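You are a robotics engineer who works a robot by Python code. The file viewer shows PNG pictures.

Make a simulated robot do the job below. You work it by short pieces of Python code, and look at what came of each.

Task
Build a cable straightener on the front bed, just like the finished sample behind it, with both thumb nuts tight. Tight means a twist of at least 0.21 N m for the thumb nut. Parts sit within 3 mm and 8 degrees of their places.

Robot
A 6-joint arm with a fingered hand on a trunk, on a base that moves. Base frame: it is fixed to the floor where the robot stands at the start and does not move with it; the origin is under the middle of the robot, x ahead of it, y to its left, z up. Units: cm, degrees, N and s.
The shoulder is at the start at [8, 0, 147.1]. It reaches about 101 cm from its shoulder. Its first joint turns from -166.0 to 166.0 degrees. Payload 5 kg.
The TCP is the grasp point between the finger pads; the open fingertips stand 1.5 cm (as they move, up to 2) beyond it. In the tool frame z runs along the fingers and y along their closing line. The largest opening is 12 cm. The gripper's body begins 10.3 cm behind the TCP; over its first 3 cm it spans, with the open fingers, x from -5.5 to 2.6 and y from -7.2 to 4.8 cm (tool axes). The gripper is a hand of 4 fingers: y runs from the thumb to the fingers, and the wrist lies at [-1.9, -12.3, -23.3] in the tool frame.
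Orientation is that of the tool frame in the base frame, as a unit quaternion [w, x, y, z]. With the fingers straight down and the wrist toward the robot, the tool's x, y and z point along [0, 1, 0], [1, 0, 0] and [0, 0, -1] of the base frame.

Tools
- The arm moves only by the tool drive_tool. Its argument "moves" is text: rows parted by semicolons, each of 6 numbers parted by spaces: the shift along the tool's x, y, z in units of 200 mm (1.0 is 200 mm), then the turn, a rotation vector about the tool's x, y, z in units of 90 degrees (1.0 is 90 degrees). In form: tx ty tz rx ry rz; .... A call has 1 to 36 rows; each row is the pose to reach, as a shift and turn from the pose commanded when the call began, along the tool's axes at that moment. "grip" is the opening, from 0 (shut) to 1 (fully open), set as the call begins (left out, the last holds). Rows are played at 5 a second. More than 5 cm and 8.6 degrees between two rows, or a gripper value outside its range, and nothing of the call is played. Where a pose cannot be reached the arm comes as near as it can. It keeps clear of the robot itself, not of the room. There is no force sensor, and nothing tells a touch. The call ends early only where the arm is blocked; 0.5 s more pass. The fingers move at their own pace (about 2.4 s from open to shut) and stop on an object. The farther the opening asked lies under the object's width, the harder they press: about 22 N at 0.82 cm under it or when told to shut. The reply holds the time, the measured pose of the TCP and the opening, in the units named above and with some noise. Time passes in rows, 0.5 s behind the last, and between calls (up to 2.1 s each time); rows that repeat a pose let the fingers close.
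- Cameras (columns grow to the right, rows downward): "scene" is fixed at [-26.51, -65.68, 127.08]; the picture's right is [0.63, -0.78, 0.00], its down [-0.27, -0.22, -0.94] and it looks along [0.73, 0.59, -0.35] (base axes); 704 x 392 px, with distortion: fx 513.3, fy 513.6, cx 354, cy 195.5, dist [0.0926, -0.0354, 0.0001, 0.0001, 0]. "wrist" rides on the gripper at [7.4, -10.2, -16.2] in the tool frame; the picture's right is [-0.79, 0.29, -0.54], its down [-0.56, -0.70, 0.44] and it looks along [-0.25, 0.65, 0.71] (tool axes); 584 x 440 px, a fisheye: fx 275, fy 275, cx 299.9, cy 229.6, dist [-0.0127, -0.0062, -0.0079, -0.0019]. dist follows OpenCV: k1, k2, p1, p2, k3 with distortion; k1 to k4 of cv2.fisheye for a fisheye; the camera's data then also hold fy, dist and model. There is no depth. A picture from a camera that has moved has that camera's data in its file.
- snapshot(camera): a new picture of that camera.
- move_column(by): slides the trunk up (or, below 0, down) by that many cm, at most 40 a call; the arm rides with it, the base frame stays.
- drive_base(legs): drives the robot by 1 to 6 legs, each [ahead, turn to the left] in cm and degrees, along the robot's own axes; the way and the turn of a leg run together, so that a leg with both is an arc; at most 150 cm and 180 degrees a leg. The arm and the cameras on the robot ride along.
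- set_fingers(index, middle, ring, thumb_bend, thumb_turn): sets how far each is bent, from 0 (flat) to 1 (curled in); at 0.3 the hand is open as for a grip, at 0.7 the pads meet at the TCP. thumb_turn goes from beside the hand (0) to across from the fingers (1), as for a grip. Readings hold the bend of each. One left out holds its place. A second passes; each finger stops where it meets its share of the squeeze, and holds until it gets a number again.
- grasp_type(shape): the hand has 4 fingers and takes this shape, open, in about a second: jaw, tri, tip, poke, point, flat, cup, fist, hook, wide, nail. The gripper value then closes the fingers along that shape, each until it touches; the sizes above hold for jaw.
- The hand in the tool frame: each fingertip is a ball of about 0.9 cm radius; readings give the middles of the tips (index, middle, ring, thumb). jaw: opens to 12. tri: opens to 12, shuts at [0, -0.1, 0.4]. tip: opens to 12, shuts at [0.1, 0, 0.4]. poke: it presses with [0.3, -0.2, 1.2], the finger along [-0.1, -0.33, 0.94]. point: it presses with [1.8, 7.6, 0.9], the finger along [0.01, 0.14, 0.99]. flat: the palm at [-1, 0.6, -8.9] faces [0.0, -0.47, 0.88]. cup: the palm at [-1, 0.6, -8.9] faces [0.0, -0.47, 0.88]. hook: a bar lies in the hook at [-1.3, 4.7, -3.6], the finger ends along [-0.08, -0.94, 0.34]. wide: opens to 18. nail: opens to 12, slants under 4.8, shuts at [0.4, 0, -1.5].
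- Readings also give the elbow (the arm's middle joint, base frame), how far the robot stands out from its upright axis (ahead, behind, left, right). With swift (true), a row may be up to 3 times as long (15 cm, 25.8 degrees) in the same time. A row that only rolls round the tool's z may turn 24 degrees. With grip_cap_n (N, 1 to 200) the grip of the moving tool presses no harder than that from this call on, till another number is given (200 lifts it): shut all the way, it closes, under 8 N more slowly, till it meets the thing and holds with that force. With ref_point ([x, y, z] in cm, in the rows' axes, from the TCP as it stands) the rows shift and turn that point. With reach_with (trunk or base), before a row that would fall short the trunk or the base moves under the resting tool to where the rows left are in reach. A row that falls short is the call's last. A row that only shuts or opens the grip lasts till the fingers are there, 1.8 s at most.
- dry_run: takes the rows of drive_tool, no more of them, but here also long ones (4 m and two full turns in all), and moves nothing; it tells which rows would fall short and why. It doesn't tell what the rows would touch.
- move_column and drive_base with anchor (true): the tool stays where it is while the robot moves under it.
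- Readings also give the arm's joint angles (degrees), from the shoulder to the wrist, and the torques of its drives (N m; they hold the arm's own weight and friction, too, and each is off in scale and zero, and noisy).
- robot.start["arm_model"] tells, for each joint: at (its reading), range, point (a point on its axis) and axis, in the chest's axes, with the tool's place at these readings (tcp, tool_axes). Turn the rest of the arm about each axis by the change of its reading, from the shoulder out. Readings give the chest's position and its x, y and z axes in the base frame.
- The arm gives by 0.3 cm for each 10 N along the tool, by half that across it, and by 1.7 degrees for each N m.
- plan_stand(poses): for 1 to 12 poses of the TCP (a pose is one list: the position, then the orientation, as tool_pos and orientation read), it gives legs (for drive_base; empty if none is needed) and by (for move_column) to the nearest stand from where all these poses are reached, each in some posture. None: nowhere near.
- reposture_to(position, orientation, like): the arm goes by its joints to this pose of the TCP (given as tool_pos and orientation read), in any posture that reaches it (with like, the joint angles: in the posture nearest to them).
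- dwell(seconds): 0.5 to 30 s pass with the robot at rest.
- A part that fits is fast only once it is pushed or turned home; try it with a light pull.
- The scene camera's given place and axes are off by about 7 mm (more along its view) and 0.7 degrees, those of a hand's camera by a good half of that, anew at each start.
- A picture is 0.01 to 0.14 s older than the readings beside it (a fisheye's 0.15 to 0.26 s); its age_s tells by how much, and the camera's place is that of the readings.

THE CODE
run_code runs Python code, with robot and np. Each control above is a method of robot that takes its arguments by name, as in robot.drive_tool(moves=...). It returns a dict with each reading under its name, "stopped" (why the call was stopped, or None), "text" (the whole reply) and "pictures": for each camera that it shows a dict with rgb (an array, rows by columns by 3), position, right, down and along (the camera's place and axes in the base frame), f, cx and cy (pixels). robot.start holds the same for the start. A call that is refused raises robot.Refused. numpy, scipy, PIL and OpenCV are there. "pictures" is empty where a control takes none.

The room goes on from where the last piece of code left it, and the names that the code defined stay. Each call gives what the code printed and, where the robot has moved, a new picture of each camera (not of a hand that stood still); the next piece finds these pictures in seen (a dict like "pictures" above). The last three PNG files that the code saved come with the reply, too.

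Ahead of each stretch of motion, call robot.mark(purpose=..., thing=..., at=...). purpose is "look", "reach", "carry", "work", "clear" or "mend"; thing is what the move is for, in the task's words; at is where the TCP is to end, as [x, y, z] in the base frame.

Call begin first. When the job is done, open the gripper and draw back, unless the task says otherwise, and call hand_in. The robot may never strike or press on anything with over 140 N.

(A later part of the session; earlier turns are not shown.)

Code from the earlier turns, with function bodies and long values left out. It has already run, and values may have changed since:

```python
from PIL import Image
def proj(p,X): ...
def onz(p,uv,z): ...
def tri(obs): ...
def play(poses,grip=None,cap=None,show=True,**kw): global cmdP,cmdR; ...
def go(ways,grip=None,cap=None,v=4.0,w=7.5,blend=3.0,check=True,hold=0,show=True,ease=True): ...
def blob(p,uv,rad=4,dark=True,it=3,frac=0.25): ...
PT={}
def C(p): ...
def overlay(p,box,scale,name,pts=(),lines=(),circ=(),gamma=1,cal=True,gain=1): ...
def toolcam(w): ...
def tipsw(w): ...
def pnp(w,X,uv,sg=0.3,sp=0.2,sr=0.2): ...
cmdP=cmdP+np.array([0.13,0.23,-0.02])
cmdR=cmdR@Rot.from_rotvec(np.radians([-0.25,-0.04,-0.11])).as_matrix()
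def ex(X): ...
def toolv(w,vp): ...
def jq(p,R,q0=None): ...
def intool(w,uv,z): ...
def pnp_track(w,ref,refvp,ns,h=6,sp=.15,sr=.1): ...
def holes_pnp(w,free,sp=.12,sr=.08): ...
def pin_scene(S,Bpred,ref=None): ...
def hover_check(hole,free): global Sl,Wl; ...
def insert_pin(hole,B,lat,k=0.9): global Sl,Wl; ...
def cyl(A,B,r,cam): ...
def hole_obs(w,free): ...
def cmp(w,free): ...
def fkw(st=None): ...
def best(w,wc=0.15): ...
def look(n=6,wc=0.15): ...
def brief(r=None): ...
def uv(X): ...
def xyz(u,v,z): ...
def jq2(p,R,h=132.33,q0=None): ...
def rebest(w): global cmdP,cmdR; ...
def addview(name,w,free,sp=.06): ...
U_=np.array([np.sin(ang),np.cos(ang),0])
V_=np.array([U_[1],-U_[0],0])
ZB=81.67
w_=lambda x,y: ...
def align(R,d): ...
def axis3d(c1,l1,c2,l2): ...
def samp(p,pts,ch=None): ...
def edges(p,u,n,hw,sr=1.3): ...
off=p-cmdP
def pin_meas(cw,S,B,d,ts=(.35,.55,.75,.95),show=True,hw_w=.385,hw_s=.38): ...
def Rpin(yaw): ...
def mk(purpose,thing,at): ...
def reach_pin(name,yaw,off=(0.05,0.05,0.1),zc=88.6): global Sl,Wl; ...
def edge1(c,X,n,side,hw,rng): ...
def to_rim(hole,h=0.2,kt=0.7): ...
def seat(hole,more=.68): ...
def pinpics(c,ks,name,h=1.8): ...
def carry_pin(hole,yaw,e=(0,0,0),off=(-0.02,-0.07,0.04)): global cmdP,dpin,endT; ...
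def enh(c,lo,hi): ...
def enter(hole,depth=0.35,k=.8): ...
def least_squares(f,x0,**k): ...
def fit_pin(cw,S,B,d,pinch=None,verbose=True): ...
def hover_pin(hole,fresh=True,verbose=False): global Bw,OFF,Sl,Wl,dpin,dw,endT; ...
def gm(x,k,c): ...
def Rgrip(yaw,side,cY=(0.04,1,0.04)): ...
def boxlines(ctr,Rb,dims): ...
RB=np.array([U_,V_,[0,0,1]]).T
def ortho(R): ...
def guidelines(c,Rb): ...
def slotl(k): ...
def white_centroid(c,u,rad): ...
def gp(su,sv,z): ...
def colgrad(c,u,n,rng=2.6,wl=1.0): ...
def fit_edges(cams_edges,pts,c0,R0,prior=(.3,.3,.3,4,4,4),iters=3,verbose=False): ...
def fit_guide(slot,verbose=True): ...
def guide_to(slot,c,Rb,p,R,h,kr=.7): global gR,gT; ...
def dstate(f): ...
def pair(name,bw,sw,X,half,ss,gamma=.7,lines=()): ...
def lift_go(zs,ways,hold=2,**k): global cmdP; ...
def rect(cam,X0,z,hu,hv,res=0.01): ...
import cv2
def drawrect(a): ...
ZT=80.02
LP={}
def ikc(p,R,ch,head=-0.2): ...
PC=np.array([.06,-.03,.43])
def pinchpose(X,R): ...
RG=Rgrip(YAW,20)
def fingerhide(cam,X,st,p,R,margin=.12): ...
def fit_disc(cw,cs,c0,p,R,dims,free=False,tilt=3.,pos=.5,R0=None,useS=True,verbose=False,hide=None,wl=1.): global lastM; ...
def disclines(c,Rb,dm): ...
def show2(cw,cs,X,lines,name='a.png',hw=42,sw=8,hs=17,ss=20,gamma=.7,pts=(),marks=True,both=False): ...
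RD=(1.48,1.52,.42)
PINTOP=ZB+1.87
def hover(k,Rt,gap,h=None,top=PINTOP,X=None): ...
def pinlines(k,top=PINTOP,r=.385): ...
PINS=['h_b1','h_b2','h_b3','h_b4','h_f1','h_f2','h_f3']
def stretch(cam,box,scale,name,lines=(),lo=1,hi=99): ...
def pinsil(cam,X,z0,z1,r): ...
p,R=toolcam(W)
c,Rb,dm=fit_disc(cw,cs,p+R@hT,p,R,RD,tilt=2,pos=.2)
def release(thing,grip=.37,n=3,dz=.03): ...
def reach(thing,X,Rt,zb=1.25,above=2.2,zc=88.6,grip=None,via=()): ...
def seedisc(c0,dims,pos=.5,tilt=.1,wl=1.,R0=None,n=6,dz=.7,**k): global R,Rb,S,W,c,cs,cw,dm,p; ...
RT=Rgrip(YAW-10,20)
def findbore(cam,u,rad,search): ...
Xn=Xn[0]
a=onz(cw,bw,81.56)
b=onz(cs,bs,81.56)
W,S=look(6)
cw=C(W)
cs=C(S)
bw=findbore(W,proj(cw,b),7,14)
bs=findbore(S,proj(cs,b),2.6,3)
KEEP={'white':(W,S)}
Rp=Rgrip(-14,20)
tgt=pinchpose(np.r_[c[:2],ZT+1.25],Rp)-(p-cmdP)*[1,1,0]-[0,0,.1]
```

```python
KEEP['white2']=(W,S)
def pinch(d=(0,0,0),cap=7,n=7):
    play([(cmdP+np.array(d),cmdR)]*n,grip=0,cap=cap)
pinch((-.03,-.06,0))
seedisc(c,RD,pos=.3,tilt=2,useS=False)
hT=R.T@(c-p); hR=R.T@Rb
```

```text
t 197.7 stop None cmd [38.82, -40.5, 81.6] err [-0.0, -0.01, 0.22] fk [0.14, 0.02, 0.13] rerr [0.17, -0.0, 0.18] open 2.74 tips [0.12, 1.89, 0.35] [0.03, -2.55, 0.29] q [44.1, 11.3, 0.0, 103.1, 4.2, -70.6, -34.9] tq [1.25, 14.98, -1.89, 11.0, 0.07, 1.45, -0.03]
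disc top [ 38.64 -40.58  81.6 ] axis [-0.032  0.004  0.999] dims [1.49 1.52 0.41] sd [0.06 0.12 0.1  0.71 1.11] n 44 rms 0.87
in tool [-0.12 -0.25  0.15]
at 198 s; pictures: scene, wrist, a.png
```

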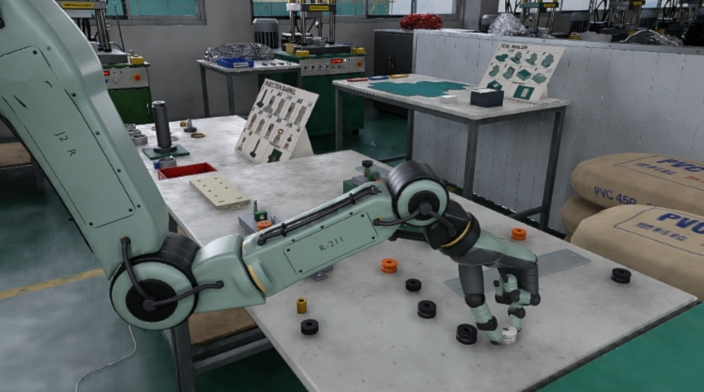

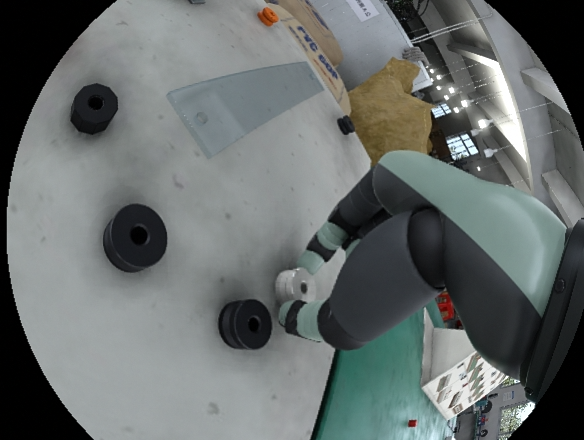

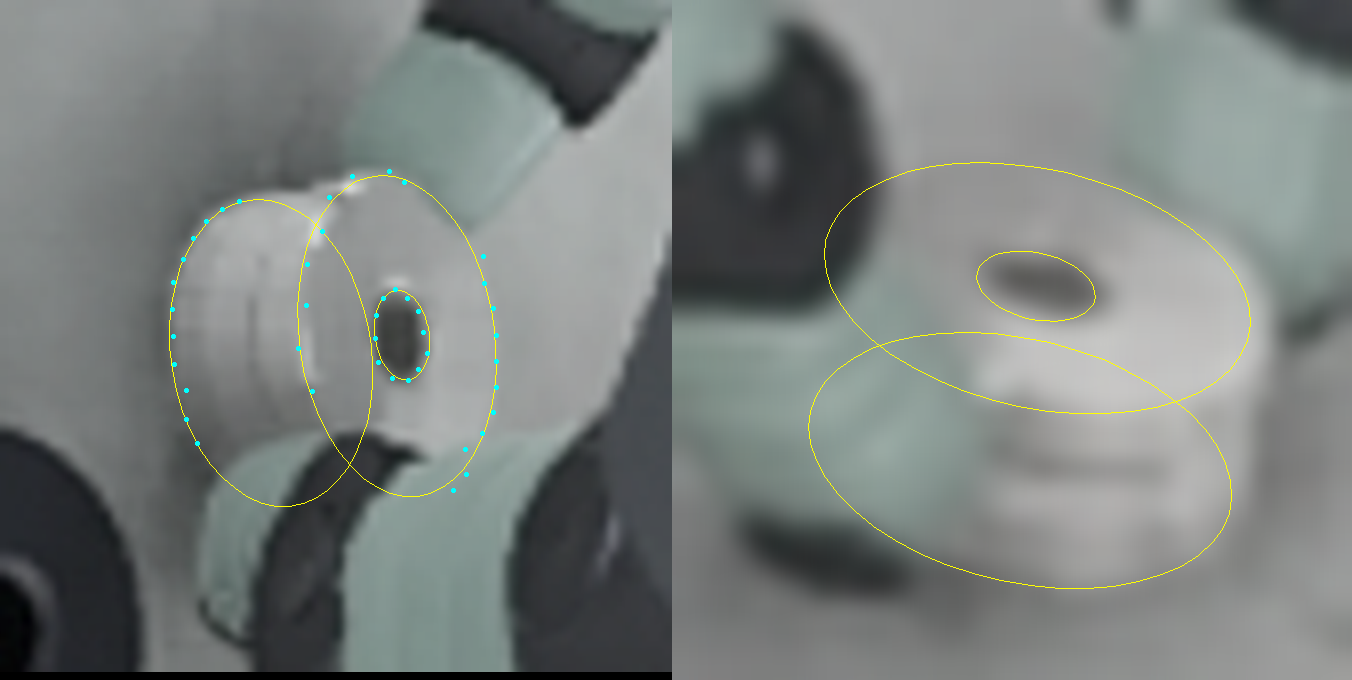

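```python
def carry(thing,k,Rt,gap=.45,zc=88.3,v=4.0,top=PINTOP,h=None,X=None):
    tgt=hover(k,Rt,gap,h,top,X)-[.06,.03,.05]
    mk('carry',thing,tgt+[0,0,-2.3])
    lift_go([.5,1.3],[(np.r_[cmdP[:2],zc],cmdR),(np.r_[tgt[:2],max(zc-.5,tgt[2]+1.5)],Rt),(tgt,Rt)],v=v,blend=2.5)
def lineup(k,dims=RD,top=PINTOP,r=.385,tilt=2,n=8,**kw):
    global W,S,cw,cs,p,R,c,Rb,dm,off
    W,S=look(n); cw=C(W); cs=C(S); p,R=toolcam(W)
    c,Rb,dm=fit_disc(cw,cs,p+R@hT,p,R,dims,tilt=tilt,pos=.2,**kw)
    L=disclines(c,Rb,dm)+sum([pinlines(j) for j in PINS],[])+pinlines('studLb',85.39,.4)+pinlines('studRb',85.39,.4)
    show2(cw,cs,c-[0,0,1.7],L,hw=50,sw=7,hs=22,ss=16)
    off=c-Rb[:,2]*dims[1]-np.r_[PT[k][:2],top]; print('in tool',(R.T@(c-p)).round(2),'off uvz',(RB.T@off).round(2))
    u=proj(cw,np.r_[PT[k][:2],ZB]).astype(int); hh=(12,12,int(6+(top-ZB-1.5)*7),10); box=(u[0]-hh[0],u[1]-hh[1]-int((top-ZB-1.8)*3),u[0]+hh[2],u[1]+hh[3])
    i1=stretch(cw,box,18,'b.png',lines=pinlines(k,top,r)[:1]+pinsil(cw,PT[k],ZB,top,r))
    u=proj(cs,c-[0,0,1.7]).astype(int); i2=overlay(cs,(u[0]-14,u[1]-14,u[0]+14,u[1]+14),20,'b.png',cal=False,gamma=.7,lines=[[c+[0,0,.5],c-[0,0,dims[1]]],[np.r_[PT[k][:2],ZB-.3],np.r_[PT[k][:2],ZB+.2]]])
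    im=Image.new('RGB',(i1.width+i2.width,max(i1.height,i2.height))); im.paste(i1,(0,0)); im.paste(i2,(i1.width,0)); im.save('b.png')
carry('white roller','h_b1',RT)
lineup('h_b1')
```

```text
t 202.4 stop None cmd [43.22, 14.21, 85.57] err [0.02, -0.11, 0.06] fk [0.02, 0.04, 0.13] rerr [-0.06, -0.02, -0.03] open 2.74 tips [0.12, 1.89, 0.35] [0.03, -2.55, 0.29] q [-34.4, 16.4, 0.0, 102.9, -47.2, -108.7, 37.5] tq [0.65, 15.23, -1.8, 9.29, -1.39, 0.82, -0.01]
disc top [42.96 14.28 85.53] axis [ 0.013 -0.02   1.   ] dims [1.47 1.51 0.41] sd [0.01 0.03 0.02 0.91 1.04] n 74 rms 1.18
in tool [-0.04 -0.26  0.13] off uvz [ 0.07 -0.07  0.47]
at 202 s; pictures: scene, wrist, a.png, b.png
```

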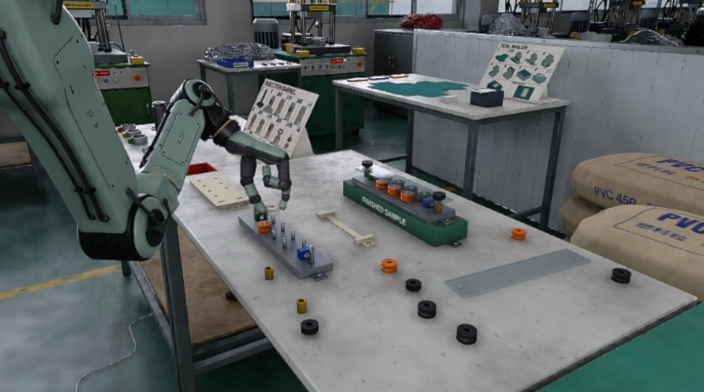

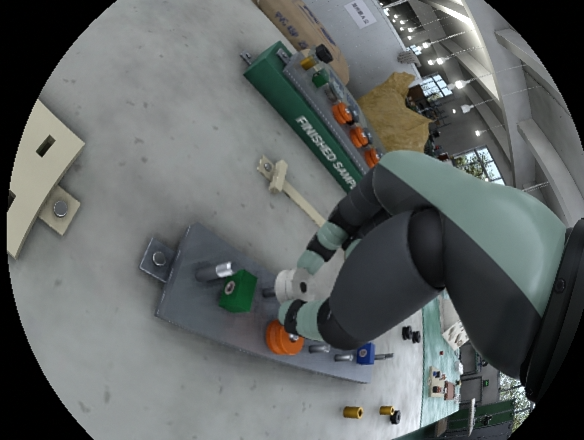

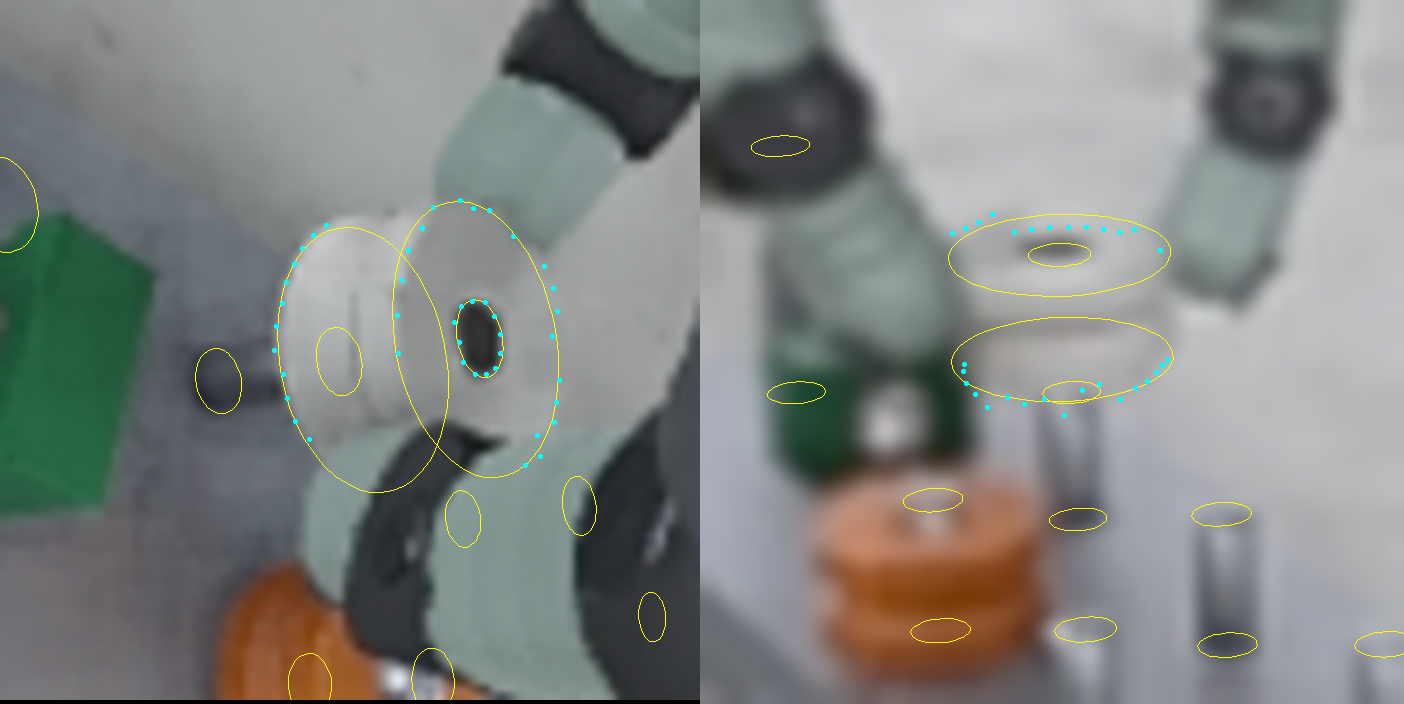

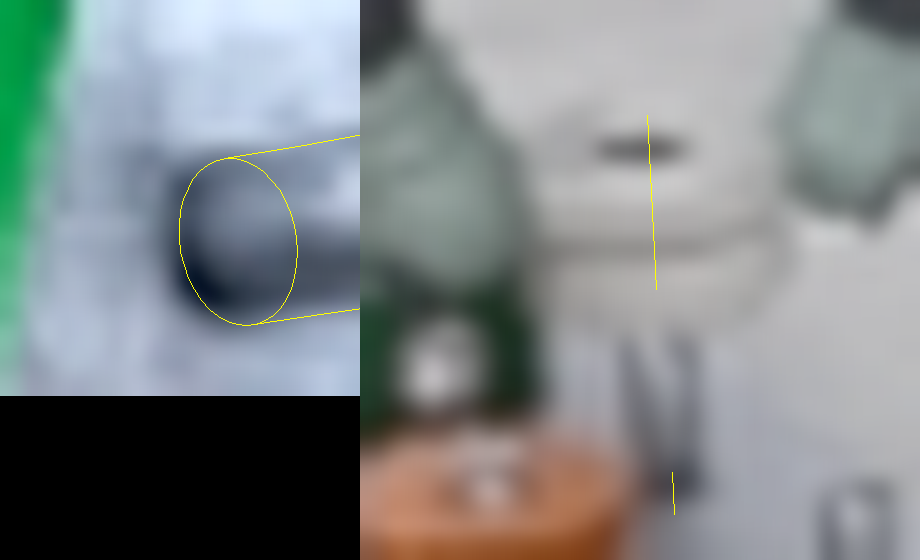

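```python
def enter(d=None,depth=.52):
    global hT
    hT=R.T@(c-p); d=-off*[1,1,0] if d is None else d
    p1=cmdP+d; tot=off[2]+depth
    dstate(lambda:play([(p1+[0,0,-tot*s],cmdR) for s in (.1,.25,.45,.65,.85,1.0,1.0)]))
enter()
W,S=pair('a.png',(250,240,334,324),7,PT['h_b1']+[0,0,2],20,15)
```

```text
t 204.0 stop None cmd [43.27, 14.12, 84.58] err [0.1, 0.02, 0.18] fk [0.07, 0.02, 0.09] rerr [-0.18, -0.08, -0.17] open 2.49 tips [0.11, 1.93, 0.46] [-0.03, -2.47, 0.38] q [-34.2, 15.9, 0.0, 101.8, -46.7, -107.5, 38.6] tq [1.47, 15.59, -1.95, 10.07, -1.58, 0.66, 0.04]
tips moved [[-0.01, 0.04, 0.11], [-0.06, 0.08, 0.09]] dtq [ 0.82  0.36 -0.15  0.78 -0.19 -0.16  0.05]
at 204 s; pictures: scene, wrist, a.png
```

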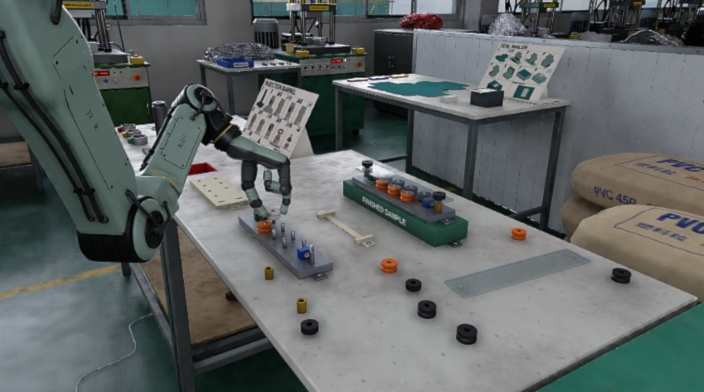

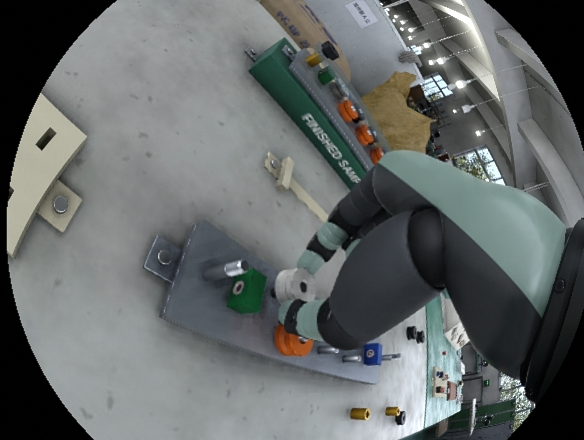

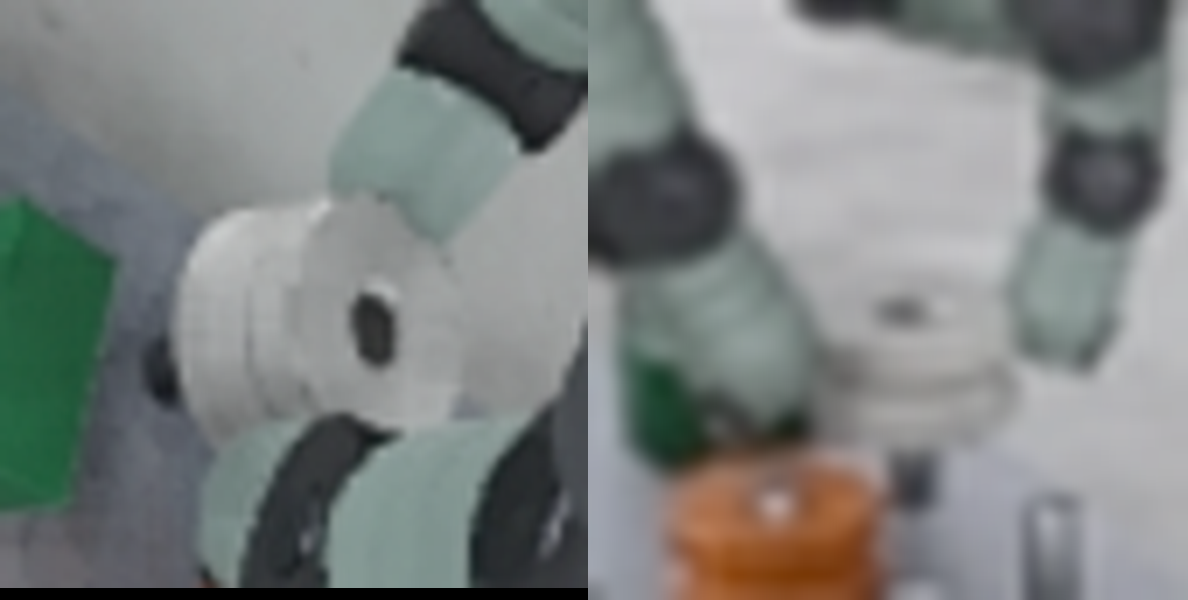

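```python
def seat(k,tot=1.42,dims=RD):
    p0=cmdP.copy()
    dstate(lambda:play([(p0+[0,0,-tot*s],cmdR) for s in (.24,.48,.7,.87,.98,1.)]))
    seedisc(lambda p,R:p+R@hT,dims,pos=.2,tilt=2); print('off uvz',(RB.T@(c-Rb[:,2]*dims[1]-np.r_[PT[k][:2],ZB])).round(2))
seat('h_b1')
```

```text
t 205.2 stop None cmd [43.27, 14.12, 83.16] err [-0.05, 0.04, 0.06] fk [-0.03, 0.05, 0.18] rerr [-0.13, 0.09, -0.12] open 2.44 tips [0.11, 1.93, 0.46] [-0.09, -2.42, 0.3] q [-34.3, 15.1, 0.0, 100.5, -46.3, -106.0, 40.3] tq [0.88, 14.4, -1.68, 9.52, -1.42, 0.49, -0.01]
tips moved [[0.0, 0.0, 0.0], [-0.06, 0.05, -0.08]] dtq [-0.59 -1.19  0.27 -0.55  0.16 -0.17 -0.05]
disc top [42.9  14.24 83.24] axis [-0.015 -0.033  0.999] dims [1.48 1.45 0.41] sd [0.01 0.02 0.02 0.64 0.89] n 76 rms 1.52
in tool [-0.11 -0.33  0.04]
off uvz [ 0.05 -0.08  0.05]
at 205 s; pictures: scene, wrist, a.png
```

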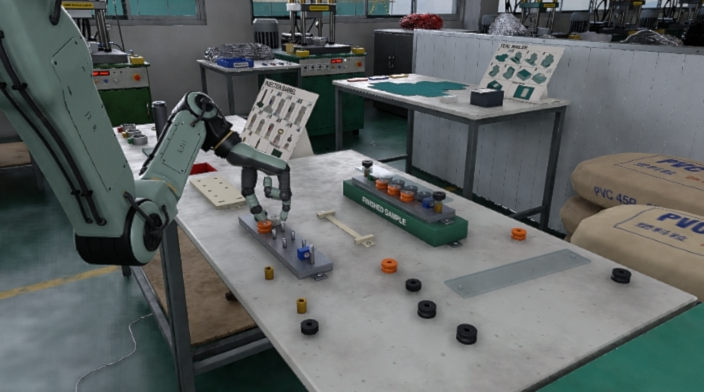

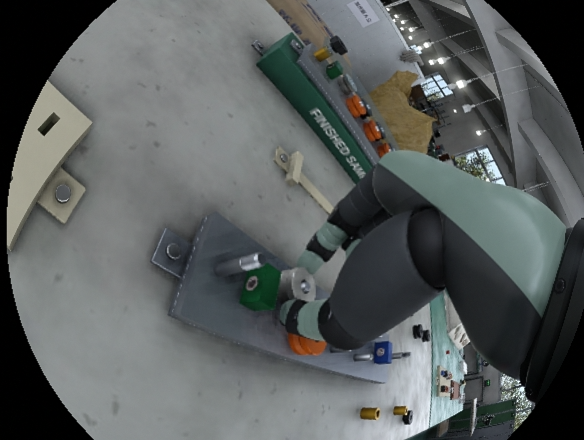

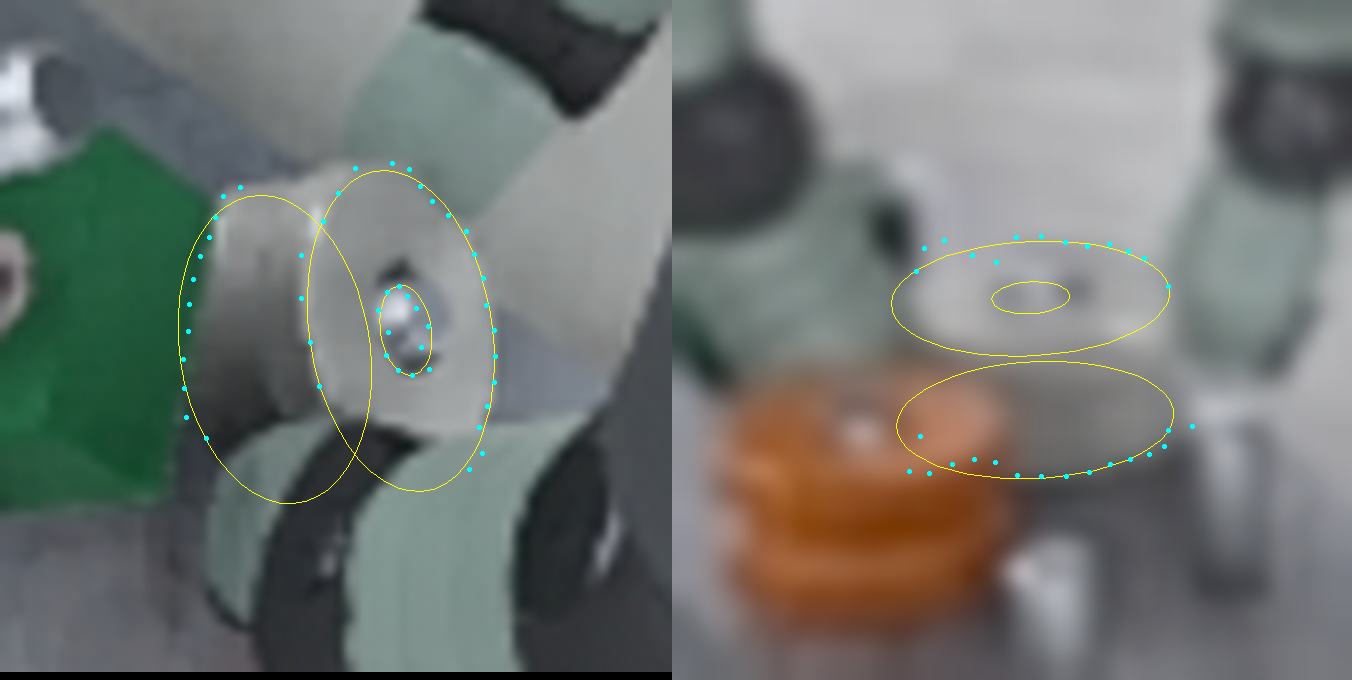

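```python
LP['bk1']=np.array([36.54,-28.37,81.56]); LP['bk2']=np.array([34.75,-36.26,81.56])
release('white roller',grip=.36)
reach('black roller',LP['bk1'],RG,above=-.1)
seedisc(LP['bk1'],RD,pos=.25,useS=False); print('off',(c-p-R@PC).round(2))
```

```text
t 210.6 stop None cmd [36.58, -28.29, 81.6] err [0.06, 0.1, 0.19] fk [0.04, 0.11, 0.13] rerr [0.13, -0.18, -0.02] open 4.38 tips [-0.03, 3.08, 0.5] [-0.03, -3.14, 0.26] q [30.3, -1.1, 0.0, 118.4, -9.1, -74.3, -17.9] tq [0.69, 9.29, -1.85, 10.72, -0.3, 1.57, 0.03]
disc top [ 36.62 -28.48  81.48] axis [-0.  0.  1.] dims [1.49 1.51 0.42] sd [0.04 0.11 0.09 0.1  0.1 ] n 56 rms 0.61
in tool [-0.16  0.08  0.31]
off [ 0.04 -0.19  0.19]
at 211 s; pictures: scene, wrist, a.png
```

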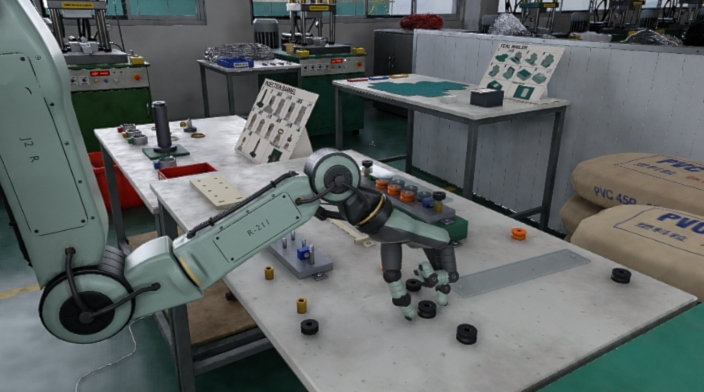

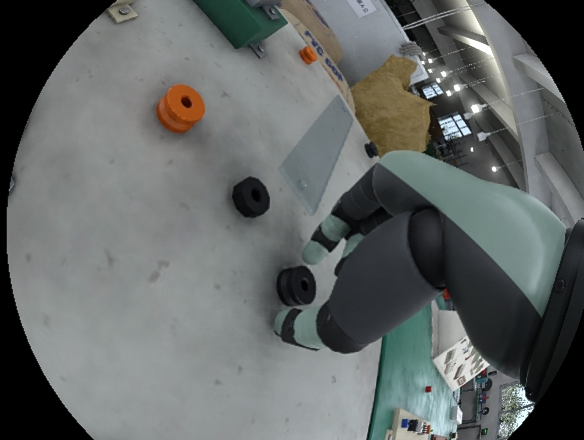

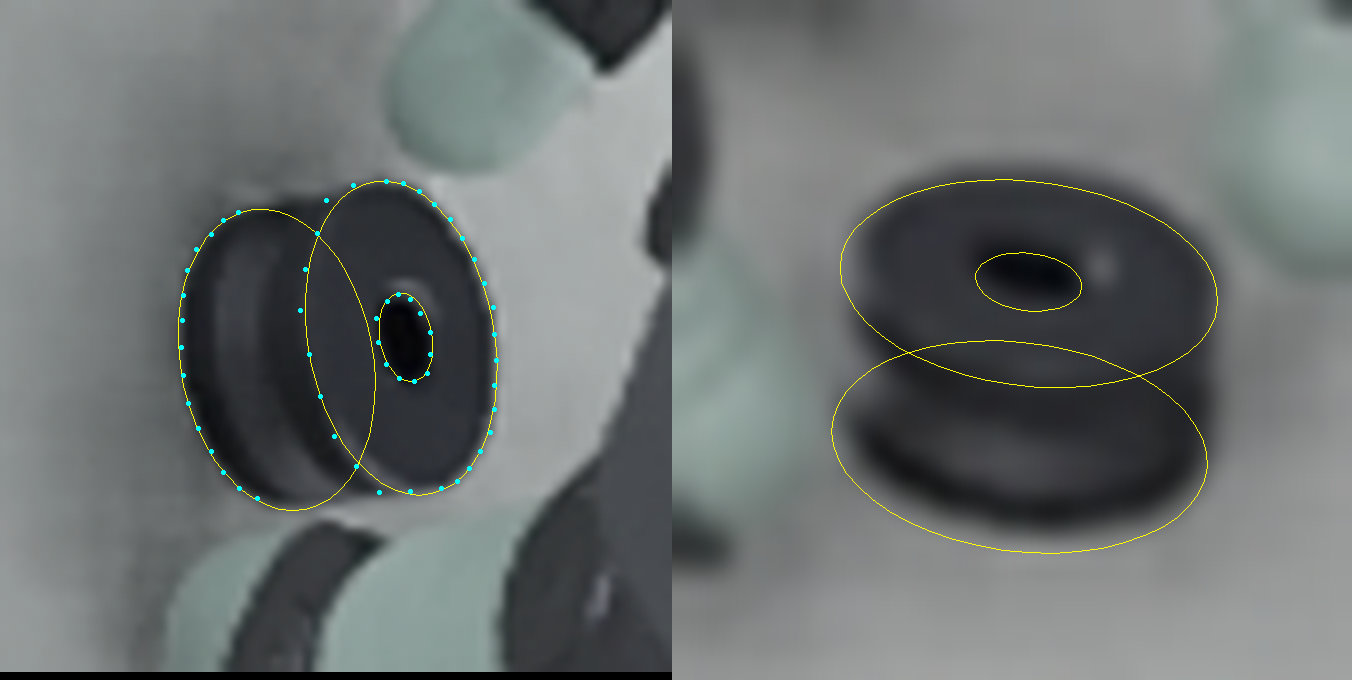

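```python
def onheight(z=81.58):
    global c
    d=c-cw['position']; c=cw['position']+d*(z-cw['position'][2])/d[2]
onheight(); d=(c-p-R@PC)*[1,1,0]; print(d)
KEEP['bk1']=(W,S)
for k,u,rad,h in (('or1',(186,102),6,81.56),('nut1',(255,196),5,81.12)):
    b_=findbore(W,u,rad,3); X=onz(cw,b_,h); print(k,b_.round(1),X.round(2),(X-LP[k]).round(2))
pinch(d)
seedisc(c-.25*V_,RD,pos=.3,tilt=2,useS=False); onheight(); hT=R.T@(c-p); print(hT)
```

```text
[-0.013 -0.059  0.   ]
or1 [186. 102.] [ 44.42 -15.44  81.56] [-0.27 -0.05 -0.01]
nut1 [255.4 194.9] [ 41.59 -22.92  81.12] [-0.37 -0.42  0.  ]
t 212.9 stop None cmd [36.57, -28.35, 81.6] err [0.06, 0.04, 0.23] fk [0.05, 0.07, 0.09] rerr [-0.03, -0.15, 0.01] open 2.26 tips [0.08, 1.8, 0.47] [0.04, -2.55, 0.25] q [30.5, -1.1, 0.0, 118.3, -8.9, -74.1, -18.1] tq [1.35, 10.12, -1.65, 10.68, -0.42, 1.52, 0.05]
disc top [ 36.37 -28.36  81.47] axis [-0.018  0.012  1.   ] dims [1.48 1.52 0.42] sd [0.05 0.11 0.09 0.72 0.99] n 45 rms 0.83
in tool [-0.07 -0.24  0.29]
[-0.006 -0.332  0.142]
at 213 s; pictures: scene, wrist, a.png
```

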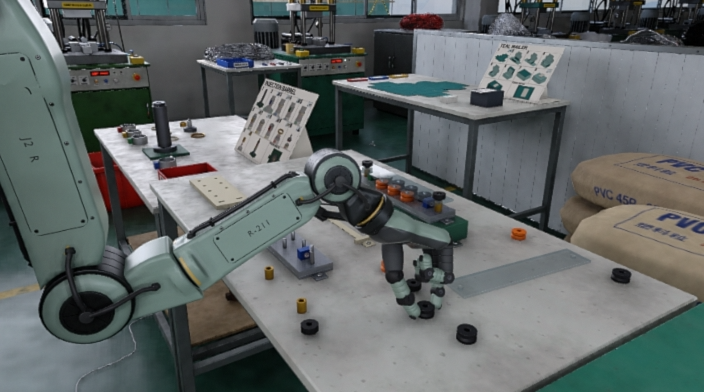

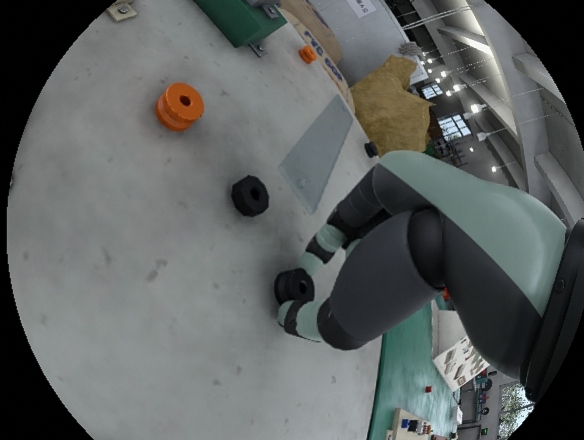

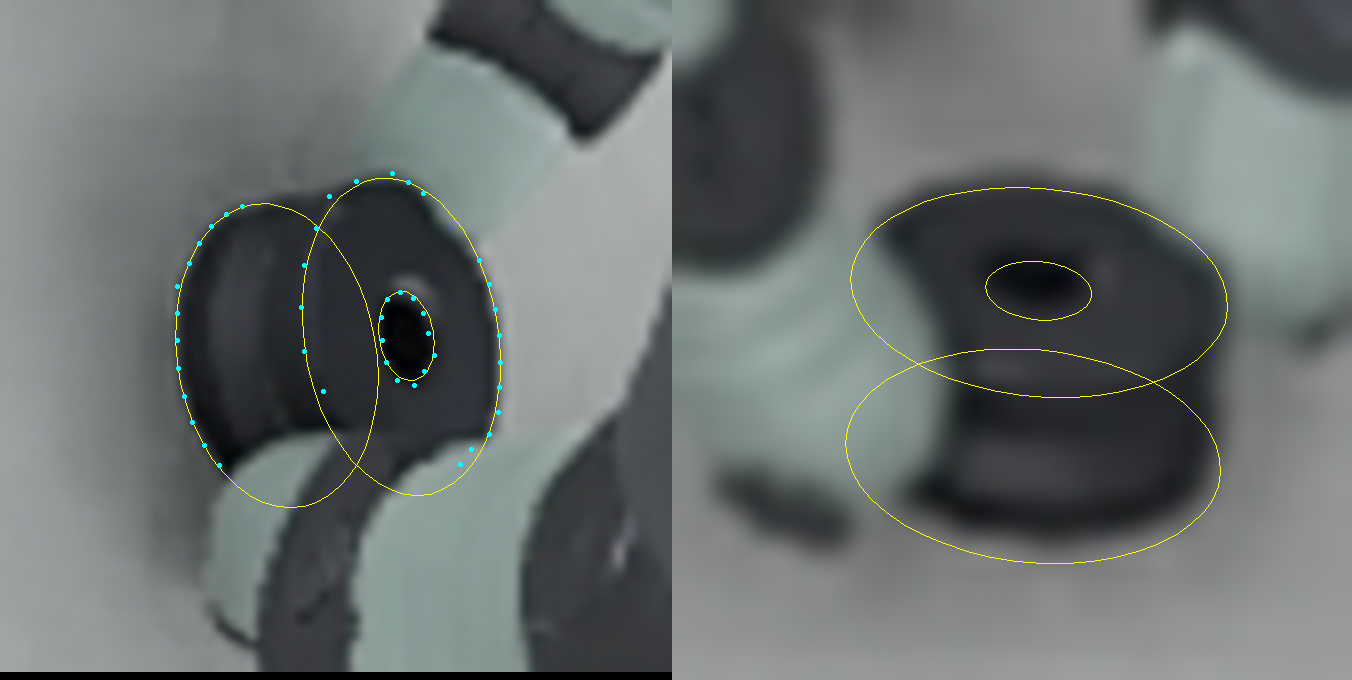

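```python
carry('black roller','h_b3',RG,zc=88.6)
lineup('h_b3')
```

```text
t 216.4 stop None cmd [40.19, 5.01, 85.61] err [-0.1, 0.07, 0.1] fk [-0.06, 0.01, 0.25] rerr [-0.03, -0.15, 0.01] open 2.25 tips [0.08, 1.8, 0.47] [0.04, -2.55, 0.25] q [-24.8, 4.0, 0.0, 120.0, -40.9, -100.6, 21.7] tq [1.78, 10.81, -1.82, 10.23, -1.25, 1.17, -0.07]
disc top [39.82  5.15 85.68] axis [0.01  0.007 1.   ] dims [1.45 1.51 0.41] sd [0.02 0.02 0.01 0.66 0.96] n 77 rms 1.0
in tool [ 0.02 -0.33  0.07] off uvz [ 0.   -0.12  0.62]
at 216 s; pictures: scene, wrist, a.png, b.png
```

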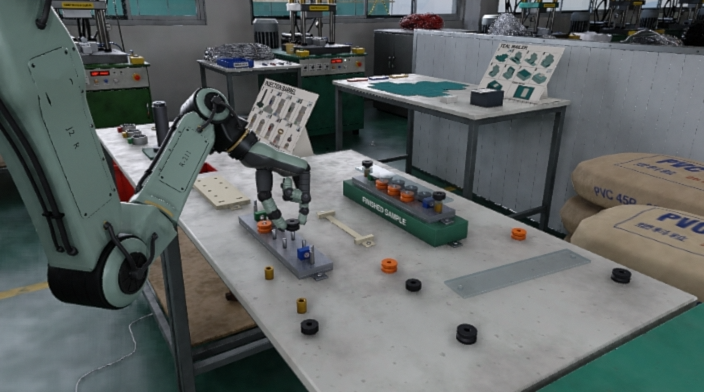

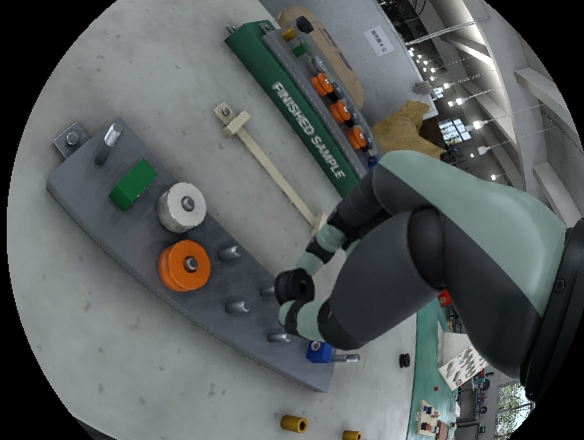

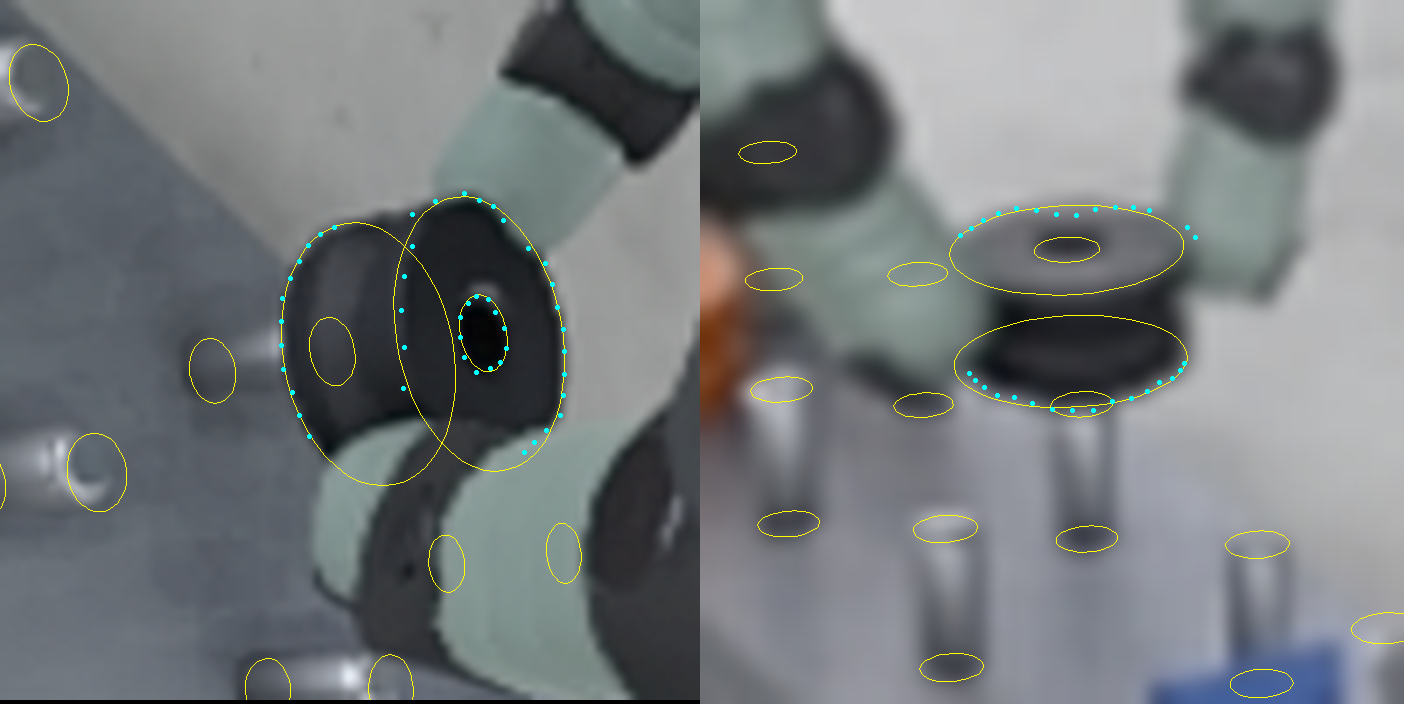

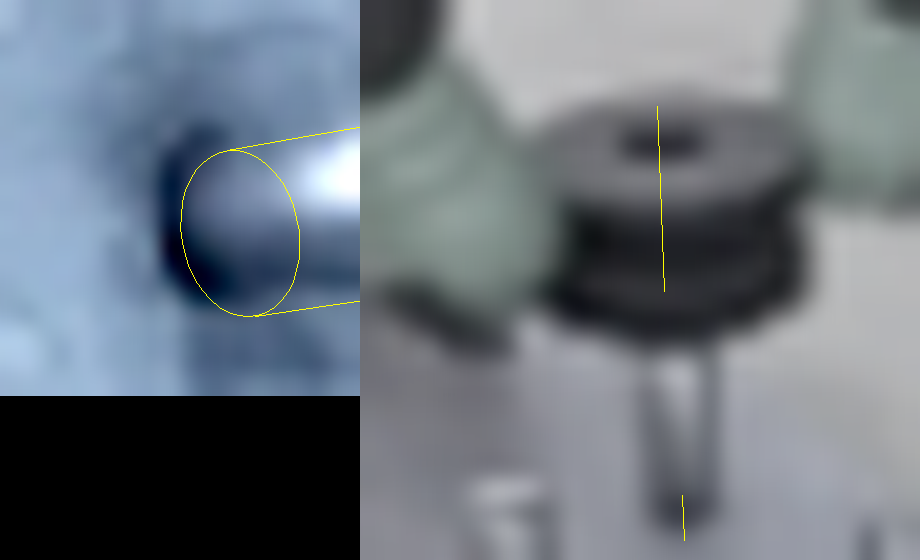

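```python
enter(.15*V_+.01*U_)
W,S=pair('a.png',(250,240,334,324),7,PT['h_b3']+[0,0,2],20,15)
```

```text
t 217.9 stop None cmd [40.34, 4.97, 84.47] err [0.02, -0.04, 0.14] fk [0.05, -0.04, 0.15] rerr [-0.03, -0.15, 0.01] open 2.25 tips [0.08, 1.8, 0.47] [0.04, -2.55, 0.25] q [-24.5, 3.4, 0.0, 118.4, -40.5, -98.7, 23.0] tq [1.22, 10.51, -1.4, 9.91, -1.39, 1.08, -0.04]
tips moved [[0.0, 0.0, 0.0], [0.0, 0.0, 0.0]] dtq [-0.56 -0.3   0.42 -0.32 -0.14 -0.09  0.03]
at 218 s; pictures: scene, wrist, a.png
```

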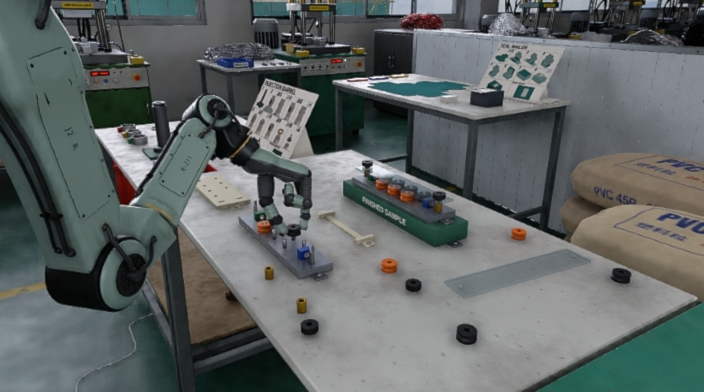

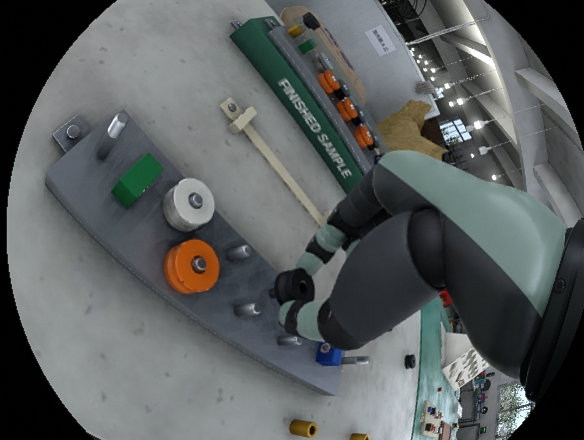

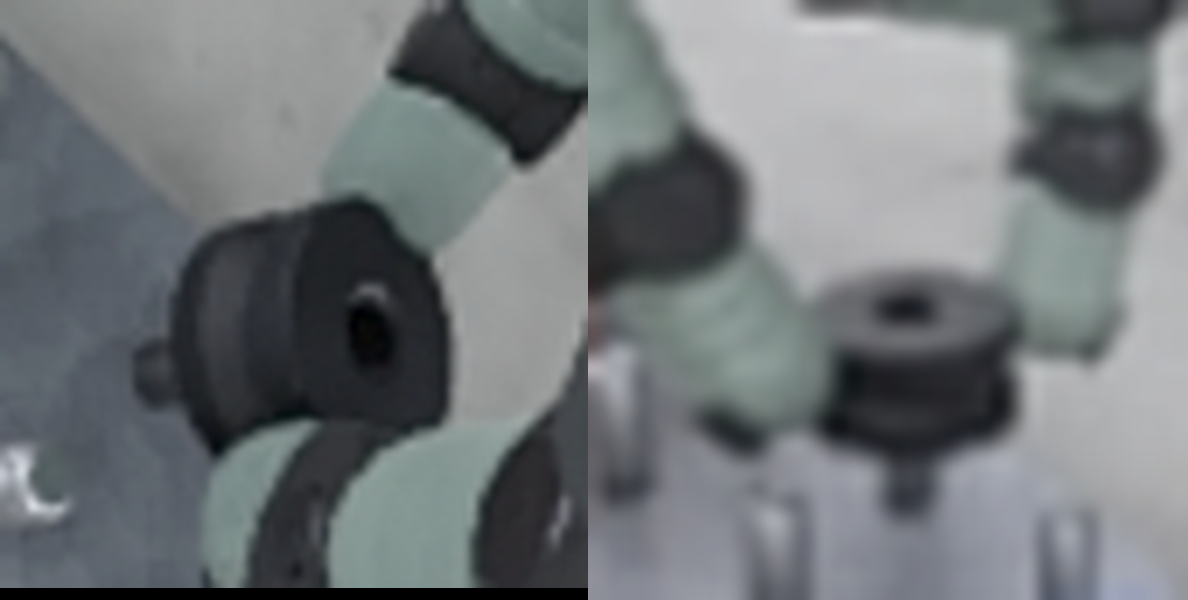

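```python
seat('h_b3',tot=cmdP[2]-83.15)
```

```text
t 219.3 stop None cmd [40.34, 4.97, 83.15] err [-0.05, 0.11, 0.13] fk [-0.04, 0.01, 0.12] rerr [-0.03, -0.15, 0.01] open 2.25 tips [0.08, 1.8, 0.47] [0.04, -2.55, 0.25] q [-24.6, 2.6, 0.0, 116.9, -40.3, -97.1, 24.5] tq [0.62, 10.07, -1.83, 9.52, -1.32, 0.8, 0.02]
tips moved [[0.0, 0.0, 0.0], [0.0, 0.0, 0.0]] dtq [-0.6  -0.44 -0.43 -0.39  0.07 -0.28  0.06]
disc top [39.97  5.11 83.18] axis [ 0.009 -0.009  1.   ] dims [1.47 1.52 0.42] sd [0.02 0.02 0.02 0.63 0.89] n 77 rms 1.08
in tool [-0.   -0.34  0.05]
off uvz [ 0.03  0.02 -0.01]
at 219 s; pictures: scene, wrist, a.png
```

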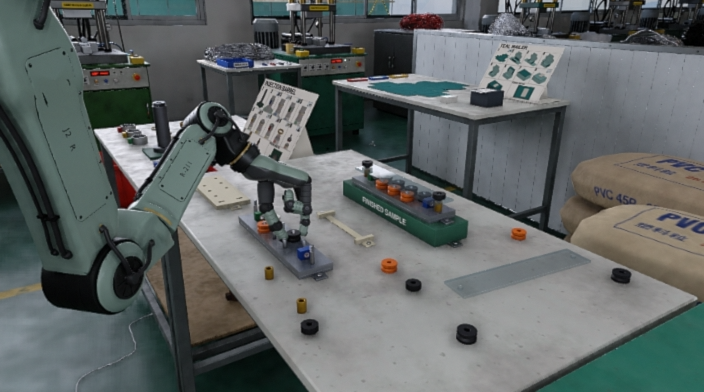

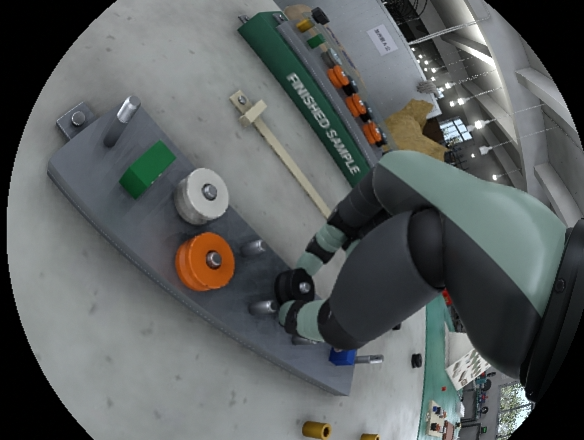

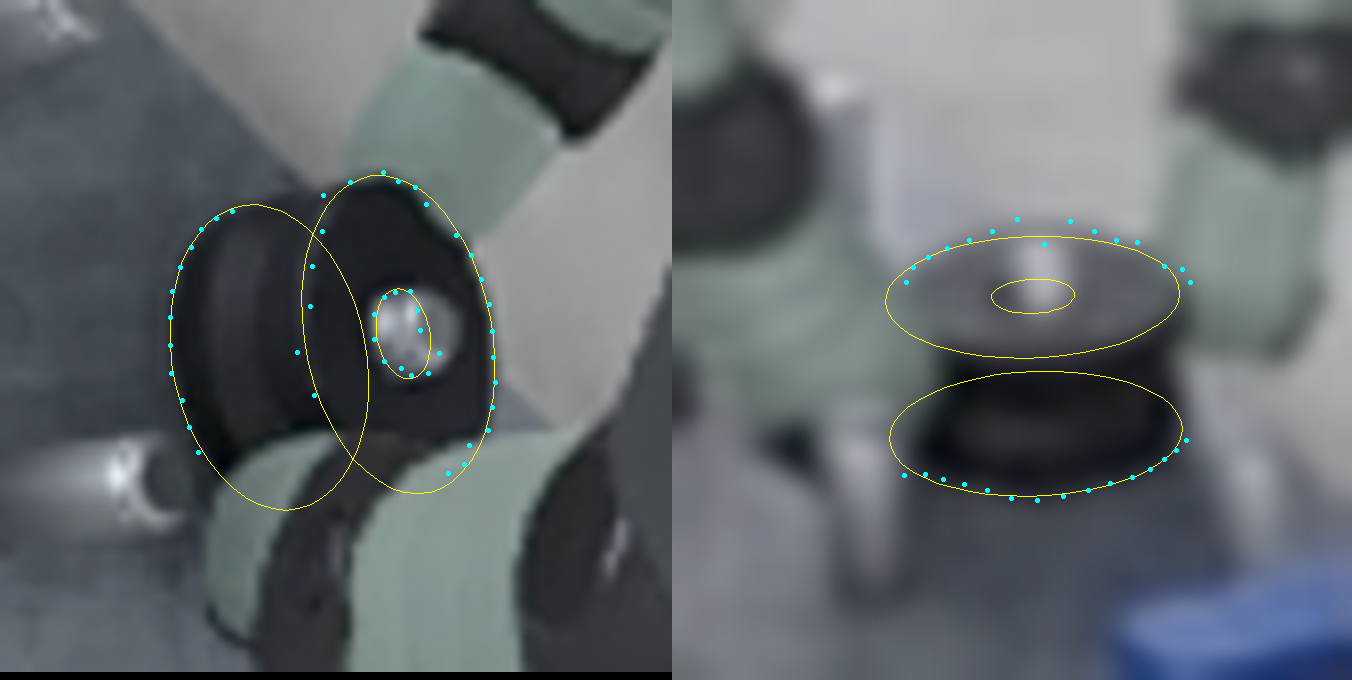

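```python
release('black roller',grip=.36)
reach('black roller',LP['bk2']+[0,-.04,0],RG,above=-.1,zc=88.9)
seedisc(LP['bk2'],RD,pos=.25,useS=False); onheight(); d=(c-p-R@PC)*[1,1,0]; print('off',d.round(2))
```

```text
t 225.1 stop None cmd [34.79, -36.22, 81.6] err [-0.02, -0.12, 0.25] fk [0.03, -0.06, 0.13] rerr [0.13, -0.18, -0.02] open 4.54 tips [-0.03, 3.1, 0.49] [-0.07, -3.19, 0.32] q [42.2, 3.5, 0.0, 113.1, -0.5, -72.7, -28.9] tq [0.73, 11.7, -2.17, 9.87, -0.13, 1.29, -0.04]
disc top [ 34.86 -36.3   81.52] axis [-0.  0.  1.] dims [1.48 1.51 0.42] sd [0.04 0.1  0.08 0.1  0.1 ] n 58 rms 0.64
in tool [0.08 0.04 0.19]
off [0.07 0.15 0.  ]
at 225 s; pictures: scene, wrist, a.png
```

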